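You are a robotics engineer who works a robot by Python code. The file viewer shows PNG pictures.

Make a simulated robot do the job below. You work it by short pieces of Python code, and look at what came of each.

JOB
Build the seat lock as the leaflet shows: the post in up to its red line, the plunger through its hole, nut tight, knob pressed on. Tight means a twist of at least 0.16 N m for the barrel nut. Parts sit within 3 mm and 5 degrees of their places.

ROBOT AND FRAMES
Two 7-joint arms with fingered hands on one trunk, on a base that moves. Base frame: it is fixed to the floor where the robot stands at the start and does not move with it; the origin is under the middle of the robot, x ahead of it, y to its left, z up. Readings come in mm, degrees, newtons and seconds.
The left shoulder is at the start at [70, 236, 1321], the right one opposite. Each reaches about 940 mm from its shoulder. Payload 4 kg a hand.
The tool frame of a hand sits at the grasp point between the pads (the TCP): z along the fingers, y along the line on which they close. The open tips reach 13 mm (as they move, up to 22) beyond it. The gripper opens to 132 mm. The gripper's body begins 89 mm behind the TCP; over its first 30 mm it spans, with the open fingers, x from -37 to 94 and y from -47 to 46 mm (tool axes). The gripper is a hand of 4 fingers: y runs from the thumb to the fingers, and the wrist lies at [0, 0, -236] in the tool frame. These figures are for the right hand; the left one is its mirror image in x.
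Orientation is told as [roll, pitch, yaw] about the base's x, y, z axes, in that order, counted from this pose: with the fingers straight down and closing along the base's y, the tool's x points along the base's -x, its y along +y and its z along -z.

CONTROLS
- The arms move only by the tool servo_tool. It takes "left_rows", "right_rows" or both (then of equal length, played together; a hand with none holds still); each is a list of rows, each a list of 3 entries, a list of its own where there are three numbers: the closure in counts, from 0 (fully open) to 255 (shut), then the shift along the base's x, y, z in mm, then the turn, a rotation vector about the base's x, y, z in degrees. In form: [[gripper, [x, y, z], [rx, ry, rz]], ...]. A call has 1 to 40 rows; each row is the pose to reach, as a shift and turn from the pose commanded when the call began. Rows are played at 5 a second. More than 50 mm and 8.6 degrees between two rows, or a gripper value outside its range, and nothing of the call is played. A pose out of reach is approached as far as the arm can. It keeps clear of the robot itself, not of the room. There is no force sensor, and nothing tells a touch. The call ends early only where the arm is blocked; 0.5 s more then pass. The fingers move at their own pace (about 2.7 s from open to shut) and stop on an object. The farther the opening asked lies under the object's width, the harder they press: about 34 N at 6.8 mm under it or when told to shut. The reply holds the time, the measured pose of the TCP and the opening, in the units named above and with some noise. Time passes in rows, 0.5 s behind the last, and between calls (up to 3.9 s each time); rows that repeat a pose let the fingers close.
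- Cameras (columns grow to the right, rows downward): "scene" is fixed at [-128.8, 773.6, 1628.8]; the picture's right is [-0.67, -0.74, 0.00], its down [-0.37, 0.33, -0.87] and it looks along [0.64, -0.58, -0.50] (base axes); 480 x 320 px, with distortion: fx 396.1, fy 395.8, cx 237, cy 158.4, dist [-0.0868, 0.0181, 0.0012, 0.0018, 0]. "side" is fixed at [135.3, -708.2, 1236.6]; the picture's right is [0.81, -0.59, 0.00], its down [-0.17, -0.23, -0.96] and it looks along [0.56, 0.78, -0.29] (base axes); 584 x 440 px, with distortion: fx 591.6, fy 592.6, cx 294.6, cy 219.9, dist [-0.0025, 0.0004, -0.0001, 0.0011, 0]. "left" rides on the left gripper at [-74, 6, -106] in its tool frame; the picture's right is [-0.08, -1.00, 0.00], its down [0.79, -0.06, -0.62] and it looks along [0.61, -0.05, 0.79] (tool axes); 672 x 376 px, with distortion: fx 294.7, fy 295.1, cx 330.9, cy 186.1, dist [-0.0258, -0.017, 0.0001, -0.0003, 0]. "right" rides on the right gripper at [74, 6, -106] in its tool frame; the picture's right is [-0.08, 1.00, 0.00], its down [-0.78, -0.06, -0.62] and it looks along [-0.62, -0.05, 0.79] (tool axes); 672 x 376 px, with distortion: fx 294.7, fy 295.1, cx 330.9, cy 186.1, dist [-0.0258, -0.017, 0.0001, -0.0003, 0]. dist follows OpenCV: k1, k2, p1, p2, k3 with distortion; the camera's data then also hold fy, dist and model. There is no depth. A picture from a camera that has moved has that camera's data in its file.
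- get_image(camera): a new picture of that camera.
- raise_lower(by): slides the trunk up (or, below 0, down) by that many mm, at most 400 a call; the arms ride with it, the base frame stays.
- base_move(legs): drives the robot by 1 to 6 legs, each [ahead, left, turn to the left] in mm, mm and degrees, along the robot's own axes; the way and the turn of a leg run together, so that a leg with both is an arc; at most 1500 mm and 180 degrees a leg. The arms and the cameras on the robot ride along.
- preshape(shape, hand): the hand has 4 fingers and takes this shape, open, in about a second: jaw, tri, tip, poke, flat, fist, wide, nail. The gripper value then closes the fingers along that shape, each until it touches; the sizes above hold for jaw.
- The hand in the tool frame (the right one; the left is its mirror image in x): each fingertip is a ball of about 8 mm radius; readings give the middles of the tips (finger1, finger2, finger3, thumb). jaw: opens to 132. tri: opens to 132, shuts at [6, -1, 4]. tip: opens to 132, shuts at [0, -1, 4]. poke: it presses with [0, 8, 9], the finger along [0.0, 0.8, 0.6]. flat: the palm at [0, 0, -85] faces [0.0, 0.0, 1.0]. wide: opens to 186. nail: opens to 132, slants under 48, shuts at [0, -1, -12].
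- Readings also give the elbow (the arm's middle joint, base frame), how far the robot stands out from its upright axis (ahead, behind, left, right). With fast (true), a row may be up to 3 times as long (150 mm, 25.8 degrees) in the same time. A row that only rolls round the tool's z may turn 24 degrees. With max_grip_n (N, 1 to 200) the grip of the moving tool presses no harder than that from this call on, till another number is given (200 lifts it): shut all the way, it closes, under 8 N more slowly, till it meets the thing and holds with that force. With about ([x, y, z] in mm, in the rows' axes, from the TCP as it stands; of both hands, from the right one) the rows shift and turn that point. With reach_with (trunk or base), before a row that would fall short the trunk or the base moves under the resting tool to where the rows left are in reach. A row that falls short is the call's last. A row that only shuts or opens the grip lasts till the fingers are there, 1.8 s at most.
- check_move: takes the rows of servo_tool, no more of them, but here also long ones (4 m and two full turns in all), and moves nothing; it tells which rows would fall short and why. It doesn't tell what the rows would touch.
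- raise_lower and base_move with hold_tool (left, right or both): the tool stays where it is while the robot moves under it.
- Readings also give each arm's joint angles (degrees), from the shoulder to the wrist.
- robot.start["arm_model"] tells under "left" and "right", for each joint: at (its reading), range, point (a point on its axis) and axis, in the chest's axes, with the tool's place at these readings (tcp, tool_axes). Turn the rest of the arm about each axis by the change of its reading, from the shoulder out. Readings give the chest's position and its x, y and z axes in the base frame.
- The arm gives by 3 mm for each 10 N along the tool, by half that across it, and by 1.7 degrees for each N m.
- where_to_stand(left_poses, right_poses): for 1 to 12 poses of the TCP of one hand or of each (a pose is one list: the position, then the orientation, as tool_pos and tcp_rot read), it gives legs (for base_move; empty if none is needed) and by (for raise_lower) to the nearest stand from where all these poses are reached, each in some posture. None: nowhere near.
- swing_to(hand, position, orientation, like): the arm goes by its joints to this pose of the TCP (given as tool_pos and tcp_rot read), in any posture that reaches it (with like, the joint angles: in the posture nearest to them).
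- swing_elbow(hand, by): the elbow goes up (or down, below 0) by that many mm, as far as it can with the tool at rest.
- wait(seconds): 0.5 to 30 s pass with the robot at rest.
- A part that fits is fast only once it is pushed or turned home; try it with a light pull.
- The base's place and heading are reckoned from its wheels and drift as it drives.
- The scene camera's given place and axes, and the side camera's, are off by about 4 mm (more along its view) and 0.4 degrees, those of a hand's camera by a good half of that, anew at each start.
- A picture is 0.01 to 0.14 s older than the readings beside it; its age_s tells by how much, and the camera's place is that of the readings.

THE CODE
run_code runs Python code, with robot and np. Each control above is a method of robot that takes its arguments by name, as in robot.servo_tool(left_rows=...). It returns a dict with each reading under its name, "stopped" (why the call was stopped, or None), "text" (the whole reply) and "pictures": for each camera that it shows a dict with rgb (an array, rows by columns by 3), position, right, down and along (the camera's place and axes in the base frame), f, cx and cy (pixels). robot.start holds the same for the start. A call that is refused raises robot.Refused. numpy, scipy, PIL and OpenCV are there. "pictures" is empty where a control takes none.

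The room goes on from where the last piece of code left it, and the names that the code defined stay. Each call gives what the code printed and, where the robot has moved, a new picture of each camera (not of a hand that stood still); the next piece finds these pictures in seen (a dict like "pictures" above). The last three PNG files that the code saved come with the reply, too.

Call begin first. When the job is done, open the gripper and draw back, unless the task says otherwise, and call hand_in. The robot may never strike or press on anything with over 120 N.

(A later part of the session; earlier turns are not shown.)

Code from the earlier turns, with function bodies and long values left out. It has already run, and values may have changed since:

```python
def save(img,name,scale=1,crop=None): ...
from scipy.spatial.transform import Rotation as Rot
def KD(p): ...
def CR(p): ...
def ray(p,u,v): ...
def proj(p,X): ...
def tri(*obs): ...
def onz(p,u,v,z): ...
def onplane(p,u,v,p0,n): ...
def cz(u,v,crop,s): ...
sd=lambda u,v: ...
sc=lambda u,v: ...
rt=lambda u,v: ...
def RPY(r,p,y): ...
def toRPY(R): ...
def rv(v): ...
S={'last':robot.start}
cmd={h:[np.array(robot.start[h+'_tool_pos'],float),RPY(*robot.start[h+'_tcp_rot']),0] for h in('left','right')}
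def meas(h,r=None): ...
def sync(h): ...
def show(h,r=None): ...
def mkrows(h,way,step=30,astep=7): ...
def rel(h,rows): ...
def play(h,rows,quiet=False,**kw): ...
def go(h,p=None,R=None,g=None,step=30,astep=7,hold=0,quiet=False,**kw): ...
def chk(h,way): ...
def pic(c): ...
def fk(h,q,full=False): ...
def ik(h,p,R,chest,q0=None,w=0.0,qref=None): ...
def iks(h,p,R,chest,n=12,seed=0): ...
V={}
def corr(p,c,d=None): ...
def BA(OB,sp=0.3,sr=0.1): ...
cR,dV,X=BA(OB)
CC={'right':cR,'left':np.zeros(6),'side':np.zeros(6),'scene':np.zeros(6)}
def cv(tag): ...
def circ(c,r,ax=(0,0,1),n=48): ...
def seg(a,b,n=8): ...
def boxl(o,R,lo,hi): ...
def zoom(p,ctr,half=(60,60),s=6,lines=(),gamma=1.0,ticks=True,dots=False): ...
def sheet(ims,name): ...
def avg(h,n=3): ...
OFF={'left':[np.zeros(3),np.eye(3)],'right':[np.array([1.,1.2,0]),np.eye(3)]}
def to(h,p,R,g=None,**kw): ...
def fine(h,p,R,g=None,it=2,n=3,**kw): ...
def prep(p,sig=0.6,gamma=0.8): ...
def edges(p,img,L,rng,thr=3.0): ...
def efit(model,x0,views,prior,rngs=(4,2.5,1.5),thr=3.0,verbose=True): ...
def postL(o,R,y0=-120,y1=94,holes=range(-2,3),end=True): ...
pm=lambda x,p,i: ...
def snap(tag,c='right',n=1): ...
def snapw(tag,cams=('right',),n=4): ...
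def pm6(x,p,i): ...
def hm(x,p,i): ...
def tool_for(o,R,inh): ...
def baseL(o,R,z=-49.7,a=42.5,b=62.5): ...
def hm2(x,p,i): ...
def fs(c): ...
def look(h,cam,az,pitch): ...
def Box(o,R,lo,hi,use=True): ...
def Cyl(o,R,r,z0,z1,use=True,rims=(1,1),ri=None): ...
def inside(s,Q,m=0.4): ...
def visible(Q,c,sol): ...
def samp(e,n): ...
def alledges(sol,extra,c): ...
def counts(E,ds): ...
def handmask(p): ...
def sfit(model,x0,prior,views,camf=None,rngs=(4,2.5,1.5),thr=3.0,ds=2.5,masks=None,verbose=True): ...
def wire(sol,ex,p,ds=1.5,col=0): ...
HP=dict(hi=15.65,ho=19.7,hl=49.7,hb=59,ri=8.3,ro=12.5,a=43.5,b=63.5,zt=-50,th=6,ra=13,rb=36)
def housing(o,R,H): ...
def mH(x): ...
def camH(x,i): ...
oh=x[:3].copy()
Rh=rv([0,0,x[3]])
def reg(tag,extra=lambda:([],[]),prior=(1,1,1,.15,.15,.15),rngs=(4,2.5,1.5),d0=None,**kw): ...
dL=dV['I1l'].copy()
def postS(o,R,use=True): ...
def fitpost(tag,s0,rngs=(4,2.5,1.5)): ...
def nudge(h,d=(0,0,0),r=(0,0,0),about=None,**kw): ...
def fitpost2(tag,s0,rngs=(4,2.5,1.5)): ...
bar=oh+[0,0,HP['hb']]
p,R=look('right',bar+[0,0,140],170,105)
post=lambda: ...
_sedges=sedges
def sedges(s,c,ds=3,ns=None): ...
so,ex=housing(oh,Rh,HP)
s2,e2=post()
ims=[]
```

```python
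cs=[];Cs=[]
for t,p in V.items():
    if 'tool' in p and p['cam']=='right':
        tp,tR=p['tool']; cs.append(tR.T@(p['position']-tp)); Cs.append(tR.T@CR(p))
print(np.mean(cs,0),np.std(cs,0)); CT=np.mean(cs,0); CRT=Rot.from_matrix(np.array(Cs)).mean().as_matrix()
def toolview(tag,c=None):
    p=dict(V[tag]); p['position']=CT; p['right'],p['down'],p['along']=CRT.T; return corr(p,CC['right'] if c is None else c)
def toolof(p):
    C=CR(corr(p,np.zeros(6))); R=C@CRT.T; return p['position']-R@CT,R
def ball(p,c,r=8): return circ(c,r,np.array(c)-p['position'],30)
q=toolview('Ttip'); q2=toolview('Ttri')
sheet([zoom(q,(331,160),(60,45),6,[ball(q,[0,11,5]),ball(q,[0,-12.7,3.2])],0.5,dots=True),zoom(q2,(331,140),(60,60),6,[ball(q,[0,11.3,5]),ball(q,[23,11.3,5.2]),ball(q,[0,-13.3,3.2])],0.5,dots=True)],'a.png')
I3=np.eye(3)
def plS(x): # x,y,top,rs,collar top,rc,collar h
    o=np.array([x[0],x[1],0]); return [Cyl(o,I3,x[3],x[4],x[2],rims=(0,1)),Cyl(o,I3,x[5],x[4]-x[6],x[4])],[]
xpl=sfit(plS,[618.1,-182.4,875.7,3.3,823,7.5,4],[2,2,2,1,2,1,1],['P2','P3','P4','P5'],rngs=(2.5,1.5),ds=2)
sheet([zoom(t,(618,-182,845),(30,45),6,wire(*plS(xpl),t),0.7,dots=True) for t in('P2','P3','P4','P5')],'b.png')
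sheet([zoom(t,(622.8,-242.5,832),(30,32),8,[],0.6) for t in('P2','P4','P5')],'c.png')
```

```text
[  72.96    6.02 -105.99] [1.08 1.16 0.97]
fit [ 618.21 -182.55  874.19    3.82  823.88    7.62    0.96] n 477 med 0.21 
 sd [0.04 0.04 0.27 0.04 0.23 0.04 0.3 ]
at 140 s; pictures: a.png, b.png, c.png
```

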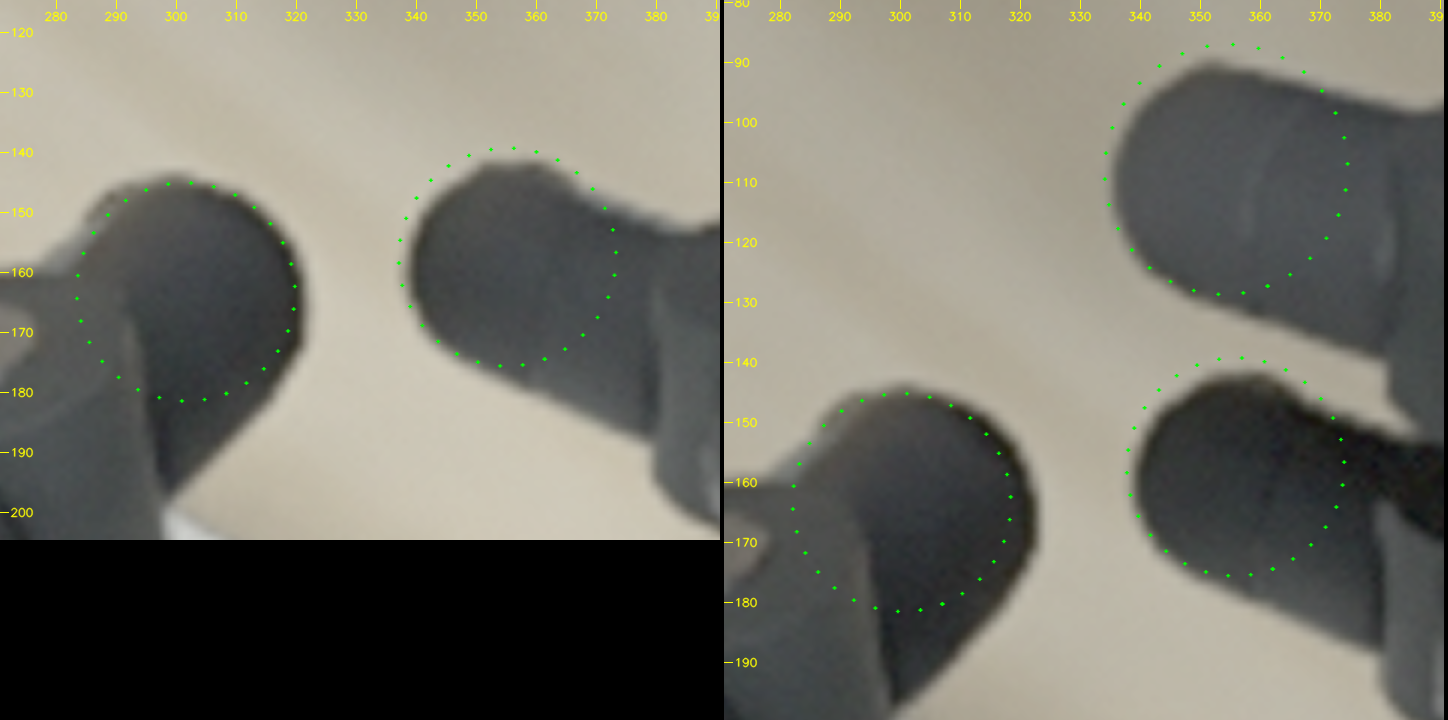

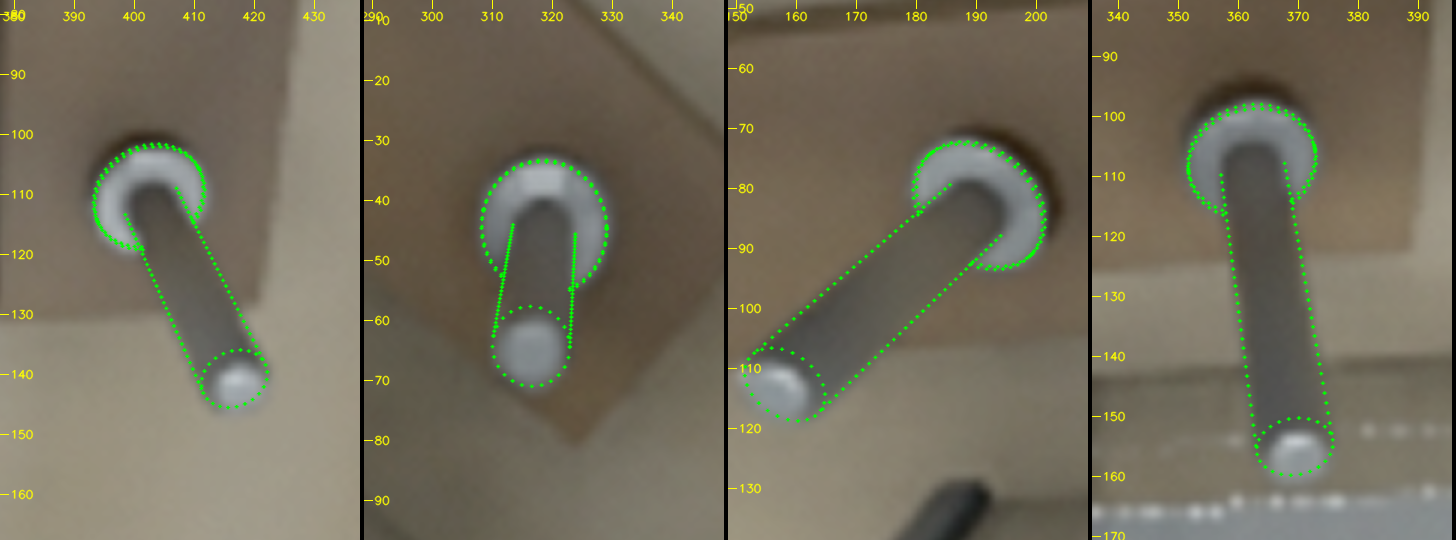

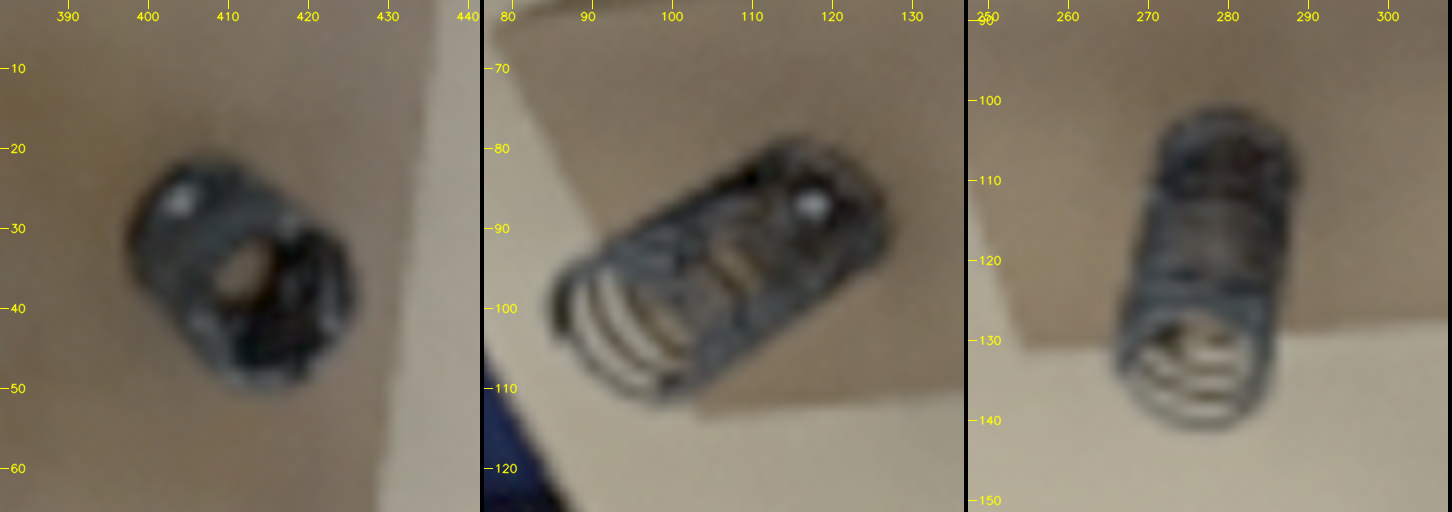

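```python
CT=np.array([73.7,6,-106.]); PIN=np.array([0,-0.7,4.2])
OFF['right']=[np.array([1.3,1.6,0.2]),rv([-0.2,0,0])]
R185=RPY(0,0,185)
to('right',(620,-182,950),RPY(0,0,120),185,quiet=True)
gp=np.array([618.2,-182.5,868.5])-R185@PIN
to('right',gp+[0,0,35],R185,185)
snap('PL0')
def plxy(x): return plS([x[0],x[1],874.6,3.85,823.8,7.6,1])
print(sfit(plxy,[618.2,-182.5],[3,3],['PL0'],rngs=(5,2.5,1.5),ds=2),toolof(V['PL0'])[0])
to('right',gp+[0,0,12],R185,step=8)
snap('PL1');snap('PL1s','side')
a=sfit(plxy,[618.2,-182.5],[3,3],['PL1'],rngs=(5,2.5,1.5),ds=2);print(toolof(V['PL1'])[0])
sheet([zoom('PL0',(331,120),(70,80),4,wire(*plxy(a),'PL0'),0.6,dots=True),zoom('PL1',(331,120),(70,80),4,wire(*plxy(a),'PL1'),0.6,dots=True)],'a.png')
```

```text
right t 145.2 pos [617.8, -183.5, 907.9] rot [0.3, -0.3, -175.1] open 35.8 cmd [ 619.56 -181.6   907.9 ] [   0.2    -0.02 -175.  ] 185 J [100.5, 51.4, -122.3, 110.3, -65.5, -2.0, -128.3] stop None
fit [ 616.92 -181.45] n 126 med 0.27 
 sd [0.1  0.06]
[ 616.92 -181.45] [ 617.28 -181.13  907.84]
right t 146.1 pos [617.5, -183.5, 884.2] rot [0.3, -0.2, -175.3] open 35.8 cmd [ 619.56 -181.6   884.9 ] [   0.2    -0.02 -175.  ] 185 J [97.6, 50.6, -122.9, 108.3, -63.1, -3.7, -129.3] stop None
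fit [ 618.17 -182.16] n 123 med 0.33 
 sd [0.11 0.05]
[ 618.34 -182.7   884.16]
at 146 s; pictures: scene, right, side, a.png
```

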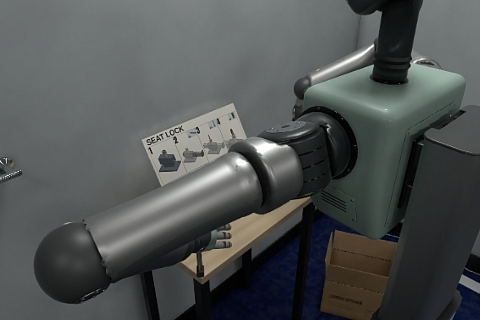

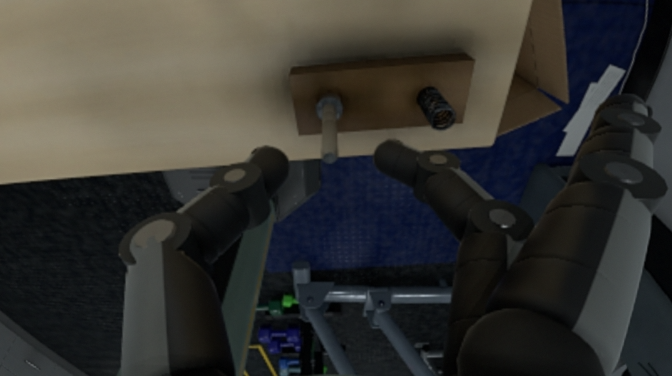

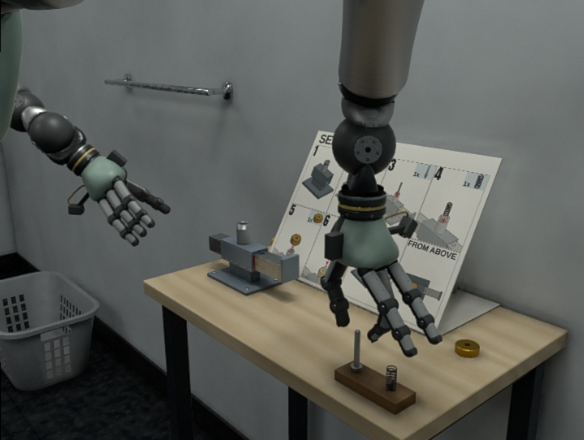

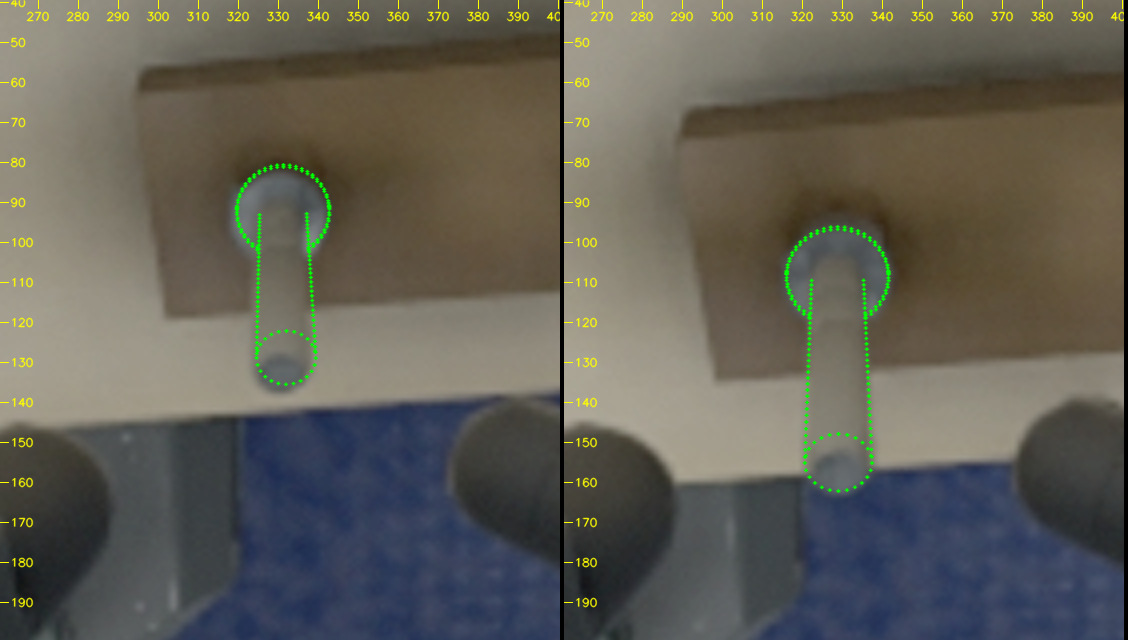

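```python
nudge('right',(-0.2,-0.3,-12),step=6)
go('right',g=222,hold=1,quiet=True)
snap('PL2')
r=go('right',g=255,hold=5,max_grip_n=10);print(r['right_fingertips'])
snap('PL3')
nudge('right',(0,0,10),step=3); snap('PL4');snap('PL4s','side')
sheet([zoom(t,(331,140),(50,70),4,[],0.6) for t in('PL2','PL3','PL4')],'a.png')
sheet([zoom('PL4s',(618,-182,860),(45,50),7,[],0.7)],'b.png')
```

```text
right t 147.0 pos [618.5, -182.3, 873.0] rot [0.3, -0.2, -175.3] open 35.8 cmd [ 619.36 -181.9   872.9 ] [   0.2    -0.02 -175.  ] 185 J [96.0, 50.1, -123.2, 107.3, -61.8, -4.5, -129.8] stop None
right t 150.6 pos [618.3, -182.3, 873.0] rot [0.3, -0.2, -175.3] open 4.3 cmd [ 619.36 -181.9   872.9 ] [   0.2    -0.02 -175.  ] 255 J [96.0, 50.1, -123.2, 107.4, -61.8, -4.6, -129.8] stop None
[[23.7, 83.2, 1.6], [-0.1, 8.1, 5.2], [-23.7, 82.9, 1.1], [0.0, -10.7, 3.2]]
right t 151.9 pos [617.5, -183.1, 882.8] rot [0.3, -0.1, -175.3] open 4.3 cmd [ 619.36 -181.9   882.9 ] [   0.2    -0.02 -175.  ] 255 J [97.2, 50.6, -122.7, 108.3, -63.0, -4.0, -129.4] stop None
at 152 s; pictures: scene, right, side, a.png, b.png
```

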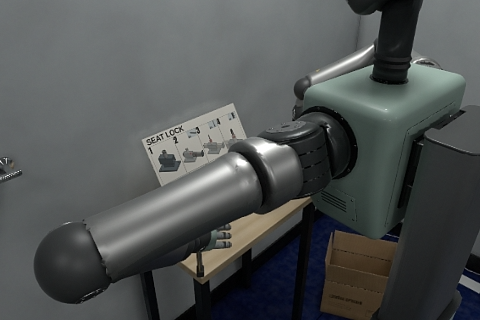

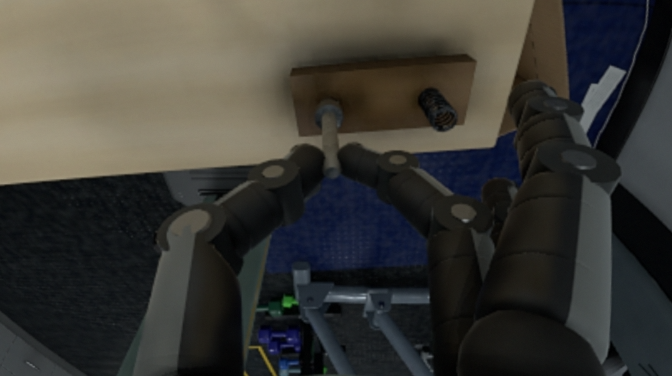

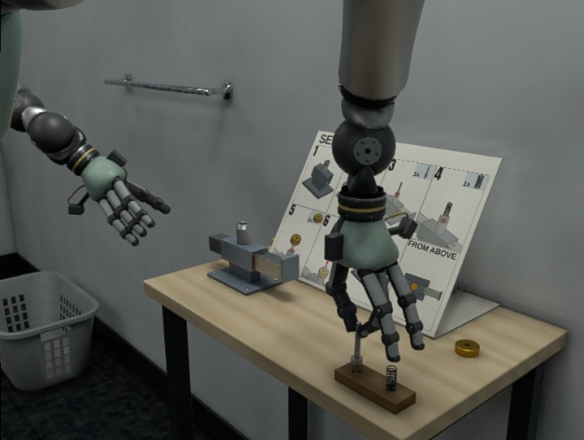

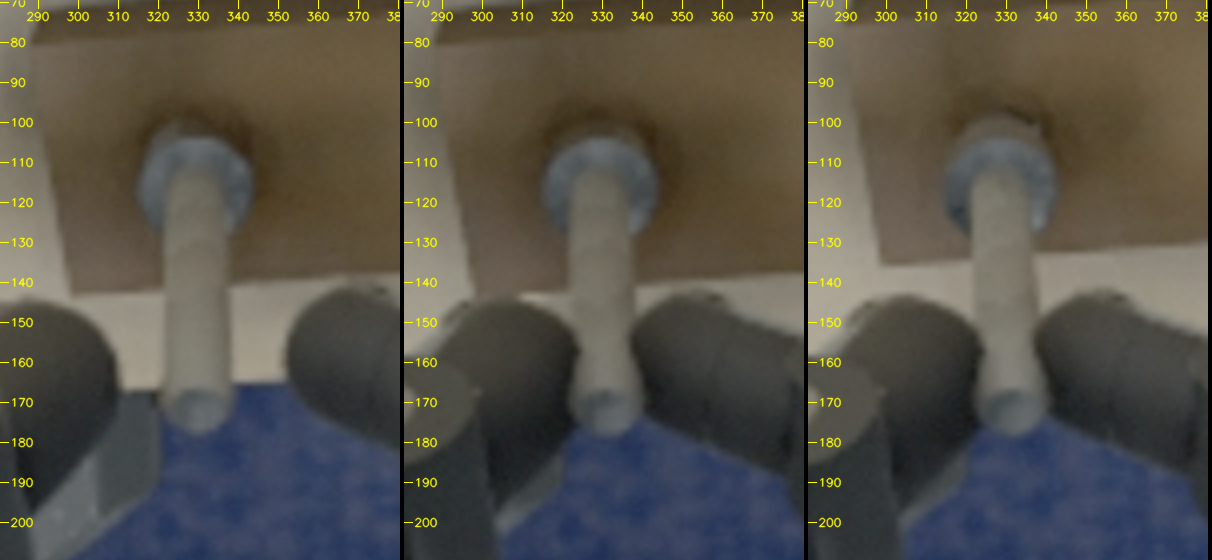

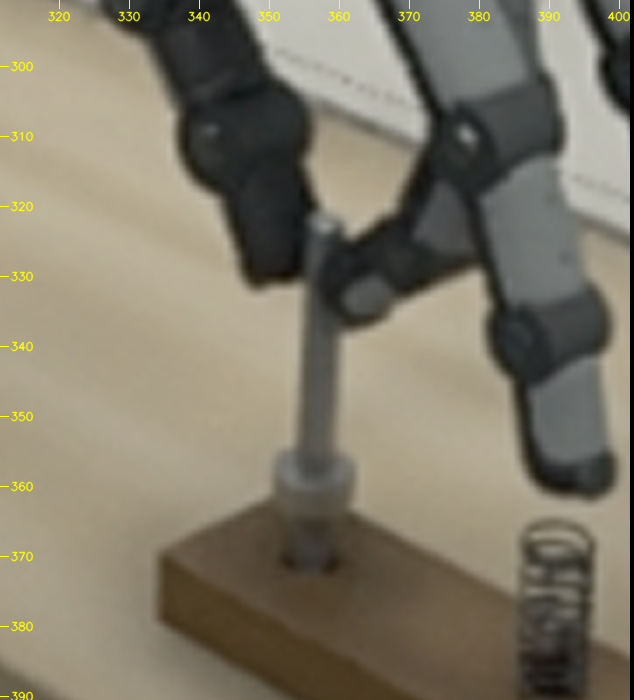

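```python
nudge('right',(0,0,24),step=4,quiet=True); snap('PL5s','side')
go('right',(625,-150,1012),step=15,quiet=True)
hp=bar+[0,0,96]-R185@[0,-0.7,0]
to('right',hp,R185,step=20)
pD,RD=look('left',bar+[-125,165,18],-53,42); print(pD)
chk('left',[(pD,RD)])
sheet([zoom('PL5s',(618,-182,870),(45,50),7,[],0.7)],'b.png')
```

```text
right t 159.9 pos [684.8, 214.1, 1011.6] rot [0.3, -0.3, -174.9] open 4.3 cmd [ 685.45  215.47 1012.26] [   0.2    -0.02 -175.  ] 255 J [106.1, -10.9, -113.6, 70.0, -70.3, 23.9, -103.6] stop None
[641.09 280.72 918.12]
every row is in reach
left fingertips at the last pose, as now bent (base frame): [[575.0, 244.0, 898.0], [584.0, 232.0, 915.0], [593.0, 220.0, 932.0], [703.0, 323.0, 916.0]]
at 160 s; pictures: scene, right, side, b.png
```

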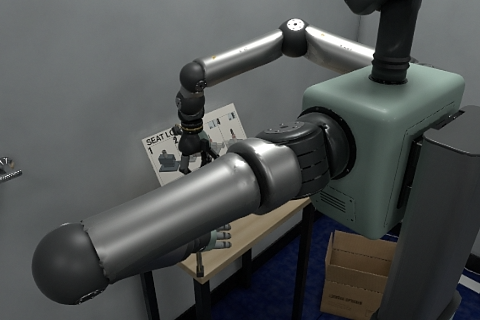

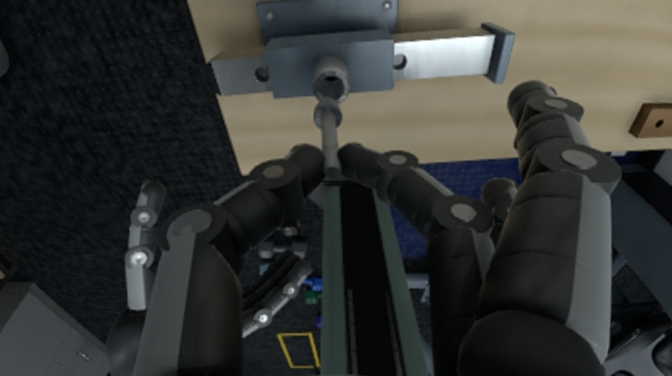

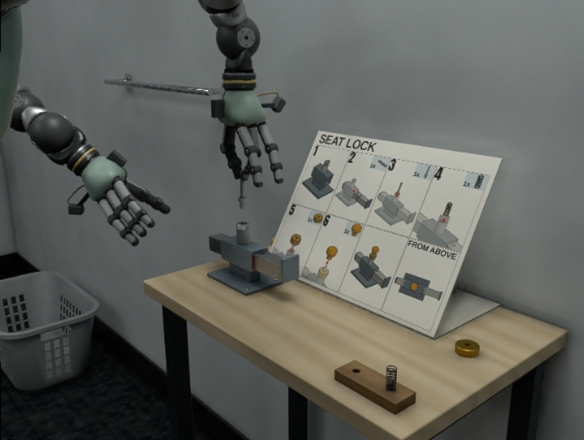

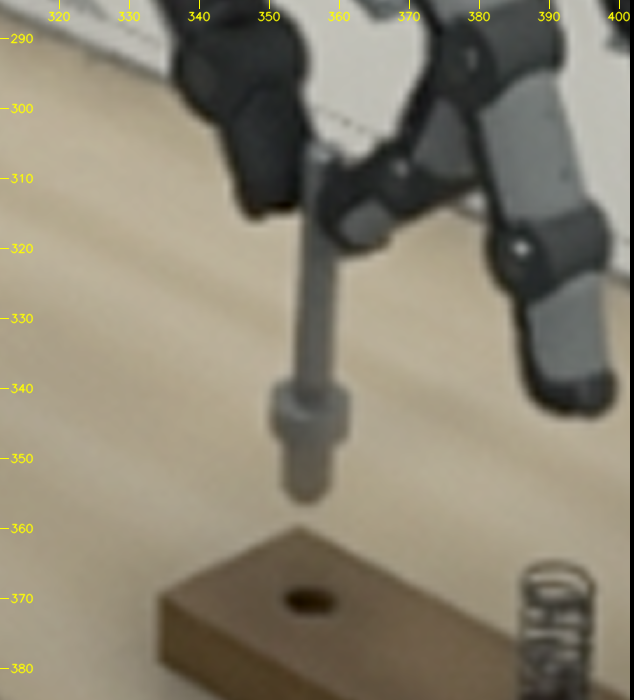

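```python
go('left',pD,RD,step=15)
snap('K0');snap('K0l','left')
# carry the earlier left correction over as a mount correction
C1=CR(V['I1l']); CC['left']=np.r_[C1.T@dL[:3],C1.T@dL[3:]]; print(CC['left'])
for t in list(dV):
    if t.endswith('l'): dV.pop(t)
HP['ri']=9.0
dL=reg('K0l',post,prior=(3,3,3,.3,.3,.3),rngs=(5,3,1.5))
reg('K0',post,prior=(1.5,1.5,1.5,.2,.2,.2))
def plung(o,R): # o: top of the stem
    return [Cyl(o,R,3.9,-52,-1,rims=(0,0)),Cyl(o,R,7.6,-58,-52),Cyl(o,R,4.9,-72,-58,rims=(0,0))],[]
so,ex=housing(oh,Rh,HP);s2,e2=post();s3,_=plung(bar+[0,0,98.5],I3)
sheet([zoom('K0',(331,110),(60,80),4,wire(so+s2+s3,ex+e2,'K0'),0.6,dots=True),zoom('K0l',bar+[0,0,10],(90,130),4,wire(so+s2+s3,ex+e2,'K0l'),0.7,dots=True)],'a.png')
```

```text
left t 161.7 pos [640.9, 278.9, 919.1] rot [0.5, 48.1, 127.4] open 131.7 cmd [641.09 280.72 918.12] [  0.  48. 127.] 0 J [77.6, 70.8, -115.5, 121.8, -10.5, -9.5, -21.3] stop None
[-2.24  5.08 -9.47  0.21  0.11 -0.07]
fit [ 2.26  1.03 -1.6  -0.1  -0.04 -0.6 ] n 549 med 0.28 
 sd [0.31 0.18 0.25 0.05 0.09 0.07]
fit [ 0.75 -0.64  0.65 -0.08  0.17 -0.43] n 502 med 0.3 
 sd [0.47 0.36 0.23 0.07 0.1  0.04]
at 162 s; pictures: scene, left, side, a.png
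```

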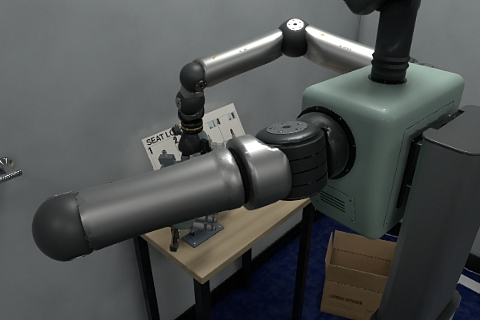

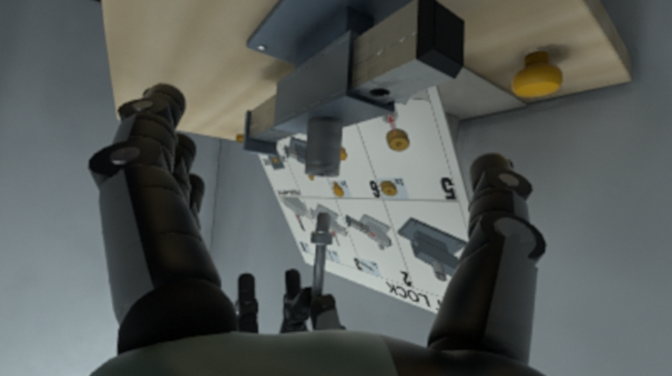

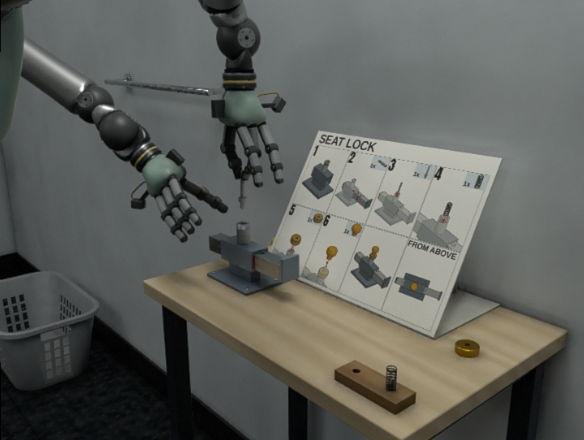

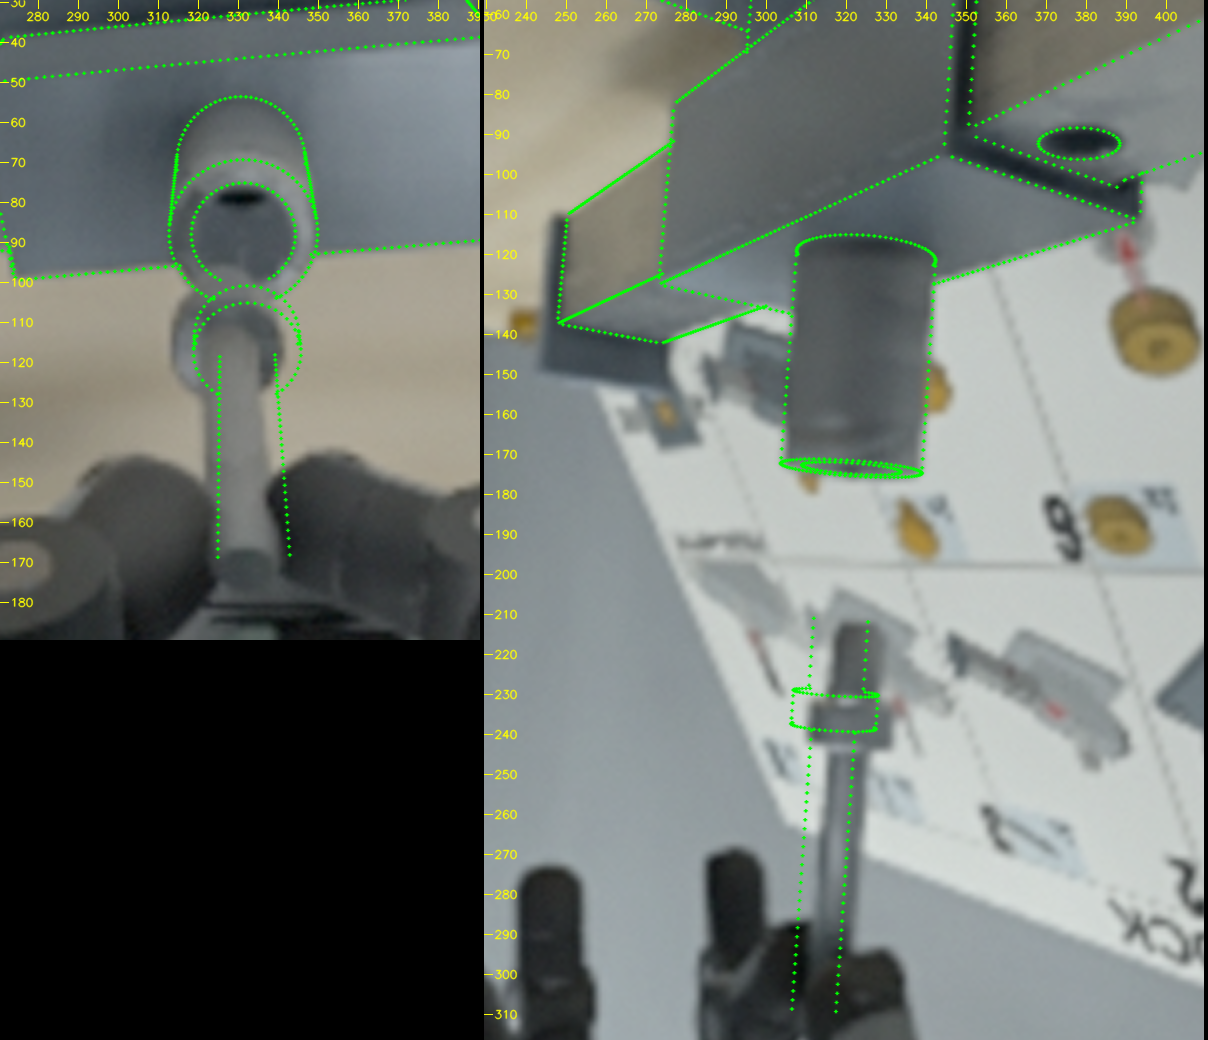

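```python
def plung(c,R): # c: top of the collar
    return [Cyl(c,R,3.85,0,42,rims=(0,0)),Cyl(c,R,7.6,-7,0),Cyl(c,R,4.6,-21,-7,rims=(0,0))],[]
def fitobj(tag,mk,x0,prior,rngs=(4,2.5,1.5),ctr=None,occ=None,doreg=True,half=((60,80),(60,80)),s=5,masks=None,thr=3.0,gam=0.65):
    so,ex=housing(oh,Rh,HP);s2,e2=post(); st=[dict(a,use=False) for a in so+s2+(occ or [])]
    dV[tag+'l']=dL
    if doreg:
        s3,_=mk(np.array(x0,float)); reg(tag,lambda:(s2+[dict(a,use=False) for a in s3+(occ or [])],e2),prior=(1.5,1.5,1.5,.2,.2,.2),verbose=False,rngs=(4,2.5,1.5))
    def m(x): a,b=mk(x); return a+st,b
    x=sfit(m,x0,prior,[tag,tag+'l'],rngs=rngs,ds=1.5,masks=masks,thr=thr)
    s3,e3=mk(x); c=s3[0]['o'] if ctr is None else ctr
    sheet([zoom(t,c,h,s,wire(so+s2+[dict(a,use=False) for a in s3],ex+e2,t,ds=3,col=2)+wire(s3+st,e3,t),gam,dots=True) for t,h in zip((tag,tag+'l'),half)],'a.png')
    return x
mkp=lambda x:plung(bar+x[:3],rv([x[3],x[4],0]))
x=fitobj('K0',mkp,[2,2.5,48.5,0,0],[3,3,3,2,2],doreg=False)
```

```text
fit [ 1.61  2.89 48.86  2.24  0.13] n 253 med 0.28 
 sd [0.09 0.07 0.1  0.2  0.29]
at 162 s; pictures: a.png
```

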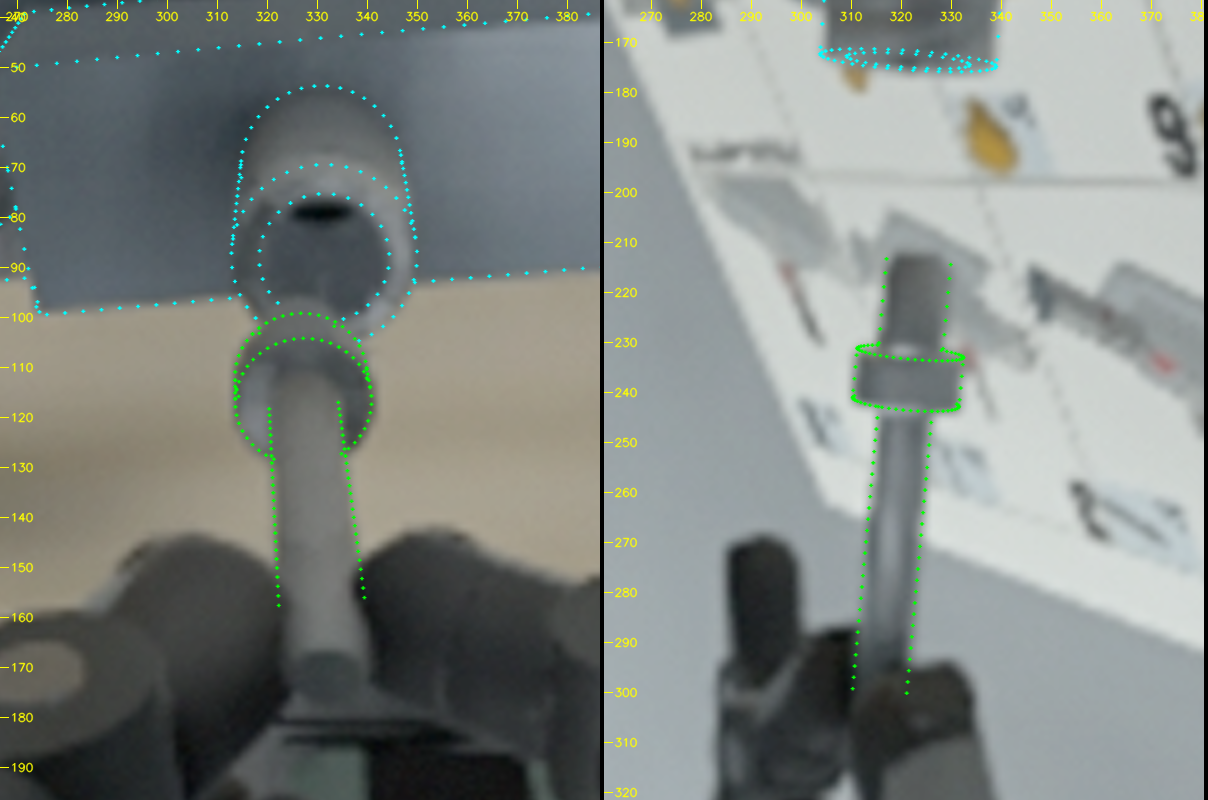

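```python
nudge('right',(-1.6,-2.9,-22),(-2.1,0,0),about=bar+x[:3],step=6)
snap('K1');snap('K1l','left')
x=fitobj('K1',mkp,[0,0,27,0,0],[3,3,3,2,2])
```

```text
right t 163.6 pos [683.4, 212.0, 989.8] rot [2.7, -0.3, -175.0] open 4.3 cmd [683.85 214.3  990.3 ] [   2.29   -0.2  -175.  ] 255 J [104.4, -13.2, -115.8, 68.1, -70.4, 23.2, -103.6] stop None
fit [ 0.08 -1.96 27.49 -0.38 -0.41] n 282 med 0.27 
 sd [0.08 0.07 0.07 0.19 0.27]
at 164 s; pictures: scene, right, side, a.png
```

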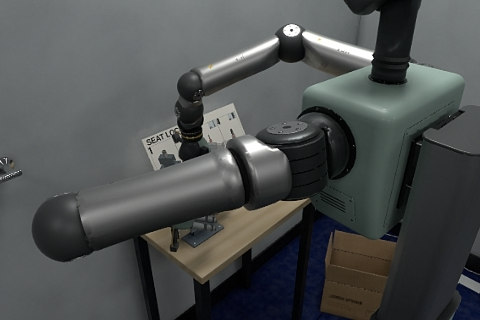

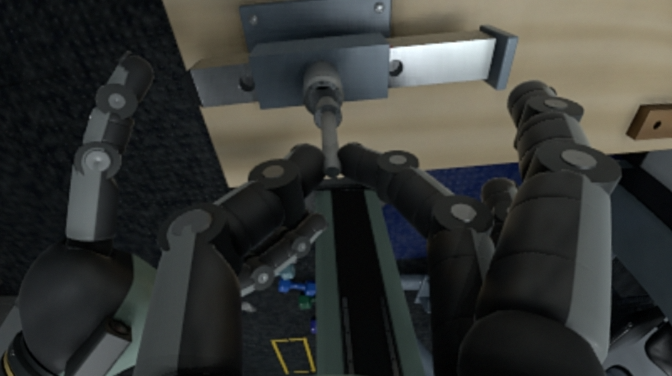

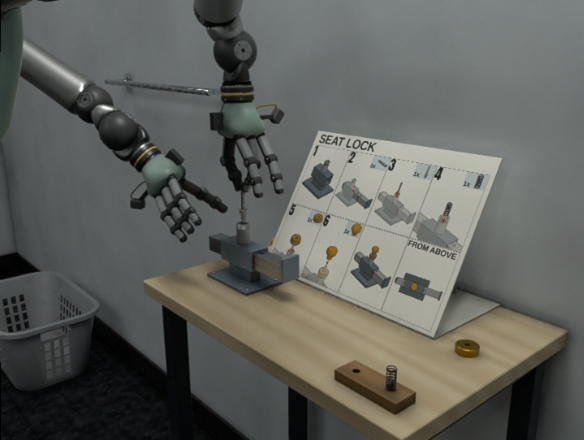

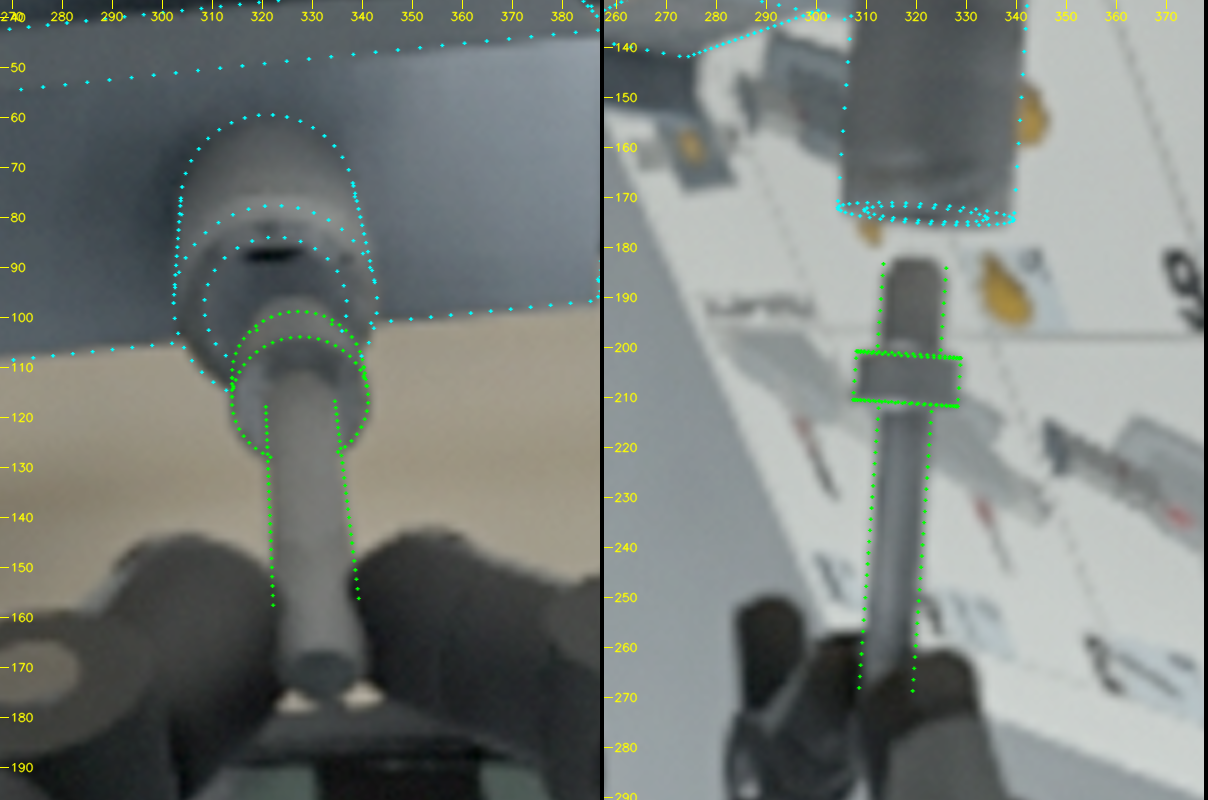

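```python
nudge('right',(0,1.8,-4),step=4,quiet=True)
nudge('right',(0,0,-11),step=4)
snap('K2');snap('K2l','left')
x=fitobj('K2',mkp,[0,0,12.5,0,0],[3,3,3,2,2])
```

```text
right t 165.2 pos [683.3, 214.6, 974.7] rot [2.7, -0.3, -174.9] open 4.3 cmd [683.85 216.1  975.3 ] [   2.29   -0.2  -175.  ] 255 J [102.9, -13.8, -116.7, 67.3, -69.5, 22.3, -103.4] stop None
fit [-1.08  0.51 12.6  -0.26 -0.11] n 240 med 0.28 
 sd [0.08 0.08 0.1  0.21 0.29]
at 165 s; pictures: scene, right, side, a.png
```

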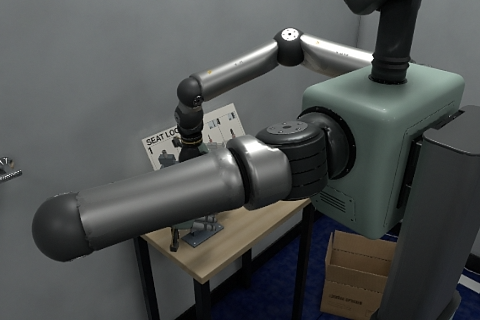

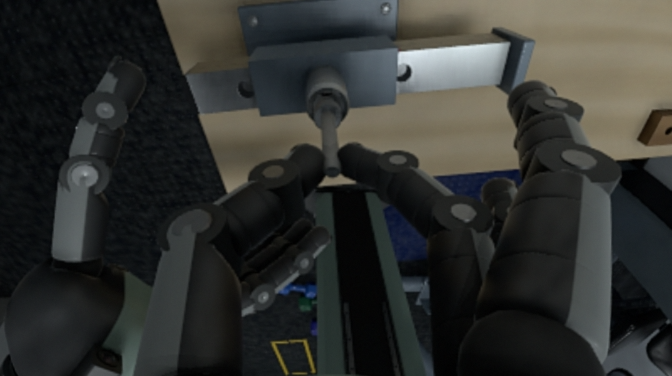

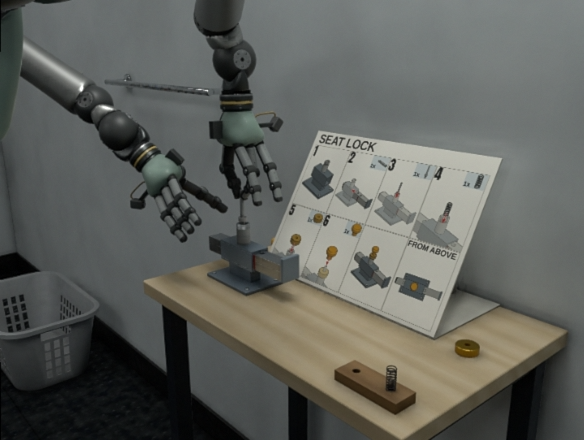

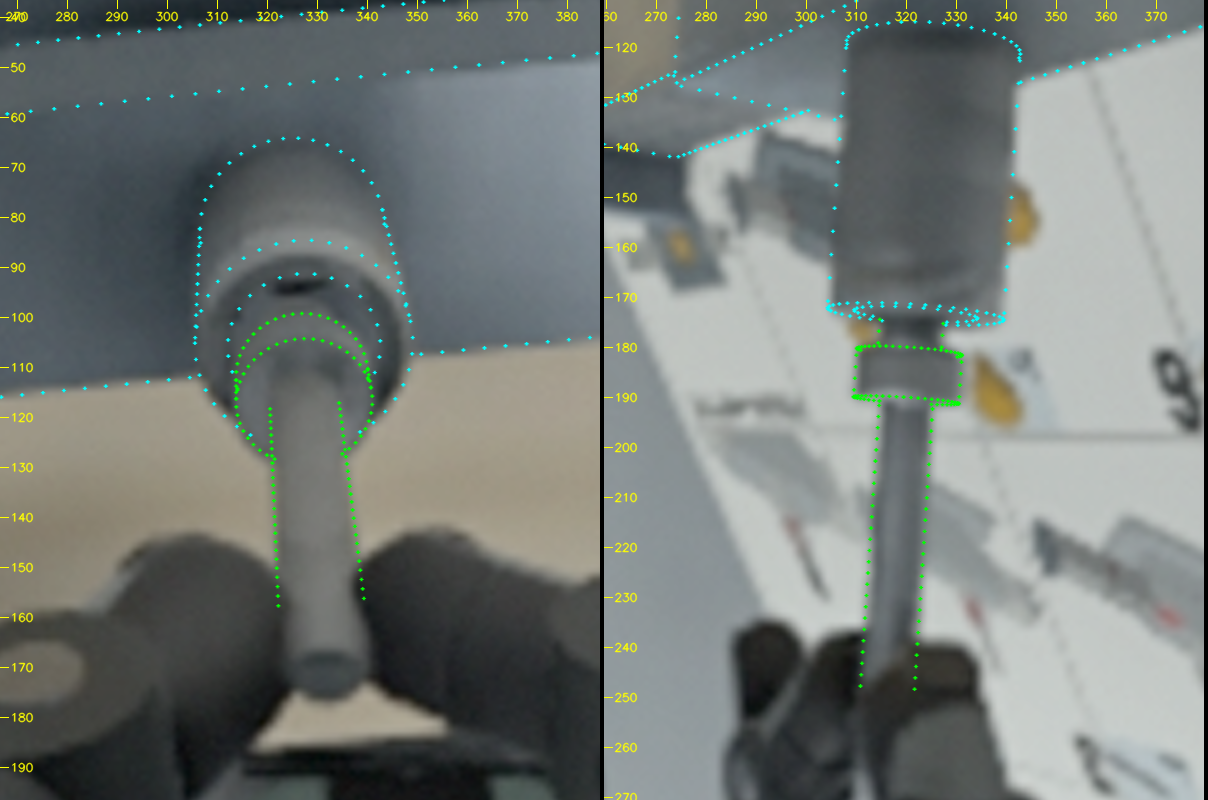

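```python
nudge('right',(0.8,-0.3,-2),step=3,quiet=True)
nudge('right',(0,0,-20),step=3)
snap('K3');snap('K3l','left')
mks=lambda x:([Cyl(bar+x[:3],rv([x[3],x[4],0]),3.85,0,42,rims=(0,0))],[])
x=fitobj('K3',mks,[0,0,-9.5,0,0],[3,3,.01,1,1],ctr=bar+[0,0,10])
```

```text
right t 167.5 pos [684.4, 214.4, 953.4] rot [2.7, -0.3, -174.9] open 4.3 cmd [684.65 215.8  953.3 ] [   2.29   -0.2  -175.  ] 255 J [100.6, -14.3, -118.1, 66.1, -68.1, 21.0, -103.6] stop None
fit [-0.14 -0.05 -9.5   0.08 -0.07] n 77 med 0.27 
 sd [0.3  0.2  0.01 0.46 0.66]
at 168 s; pictures: scene, right, side, a.png
```

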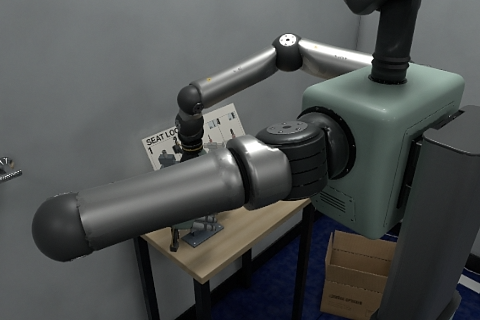

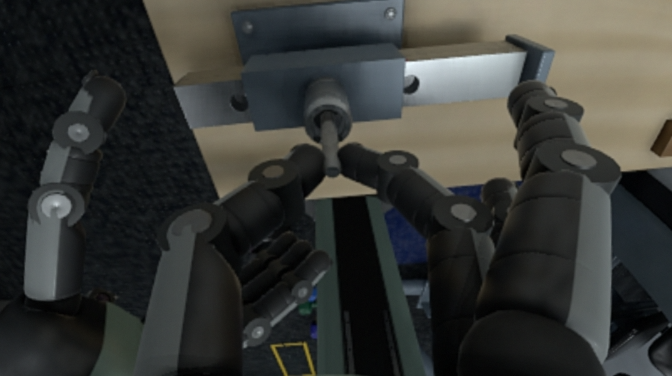

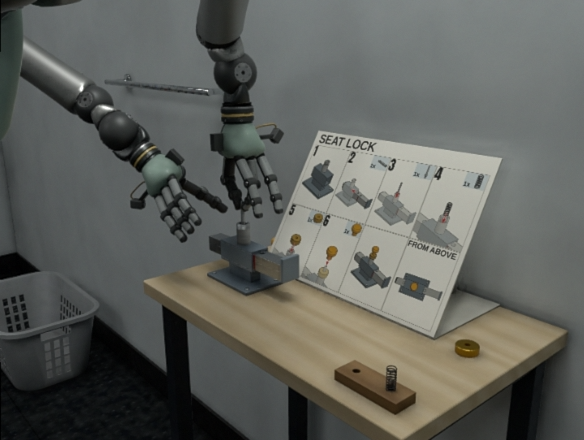

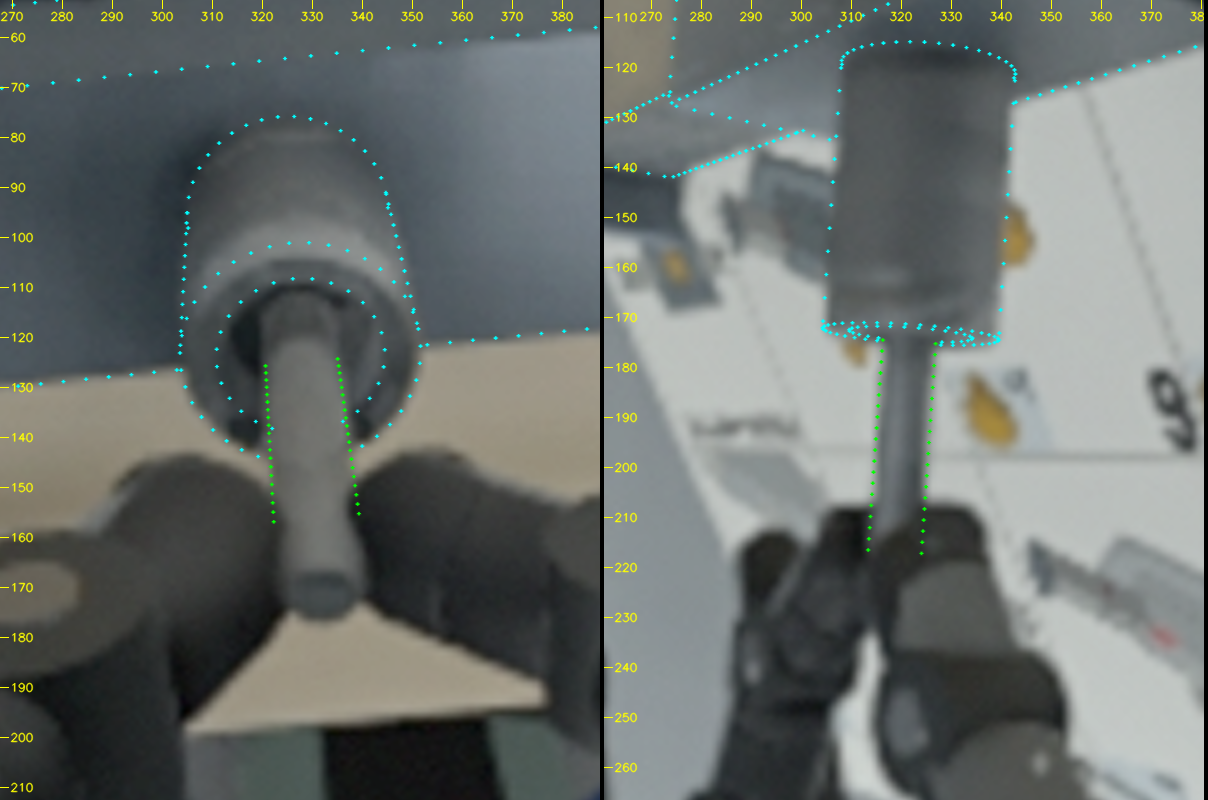

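```python
nudge('right',(0,0,-12),step=3,quiet=True); snap('K4');snap('K4l','left')
nudge('right',(0,0,-9.5),step=2); snap('K5');snap('K5l','left')
for t in('K4l','K5l'): dV[t]=dL
sheet([zoom(t,(331,140),(40,55),4,[],0.6) for t in('K3','K4','K5')],'a.png')
sheet([zoom(t,(321,180),(40,45),5,[],0.6) for t in('K3l','K4l','K5l')],'b.png')
```

```text
right t 169.9 pos [683.9, 213.3, 931.6] rot [2.7, -0.3, -175.0] open 4.3 cmd [684.65 215.8  931.8 ] [   2.29   -0.2  -175.  ] 255 J [98.3, -15.0, -119.6, 64.7, -66.7, 19.9, -103.8] stop None
at 170 s; pictures: scene, right, side, a.png, b.png
```

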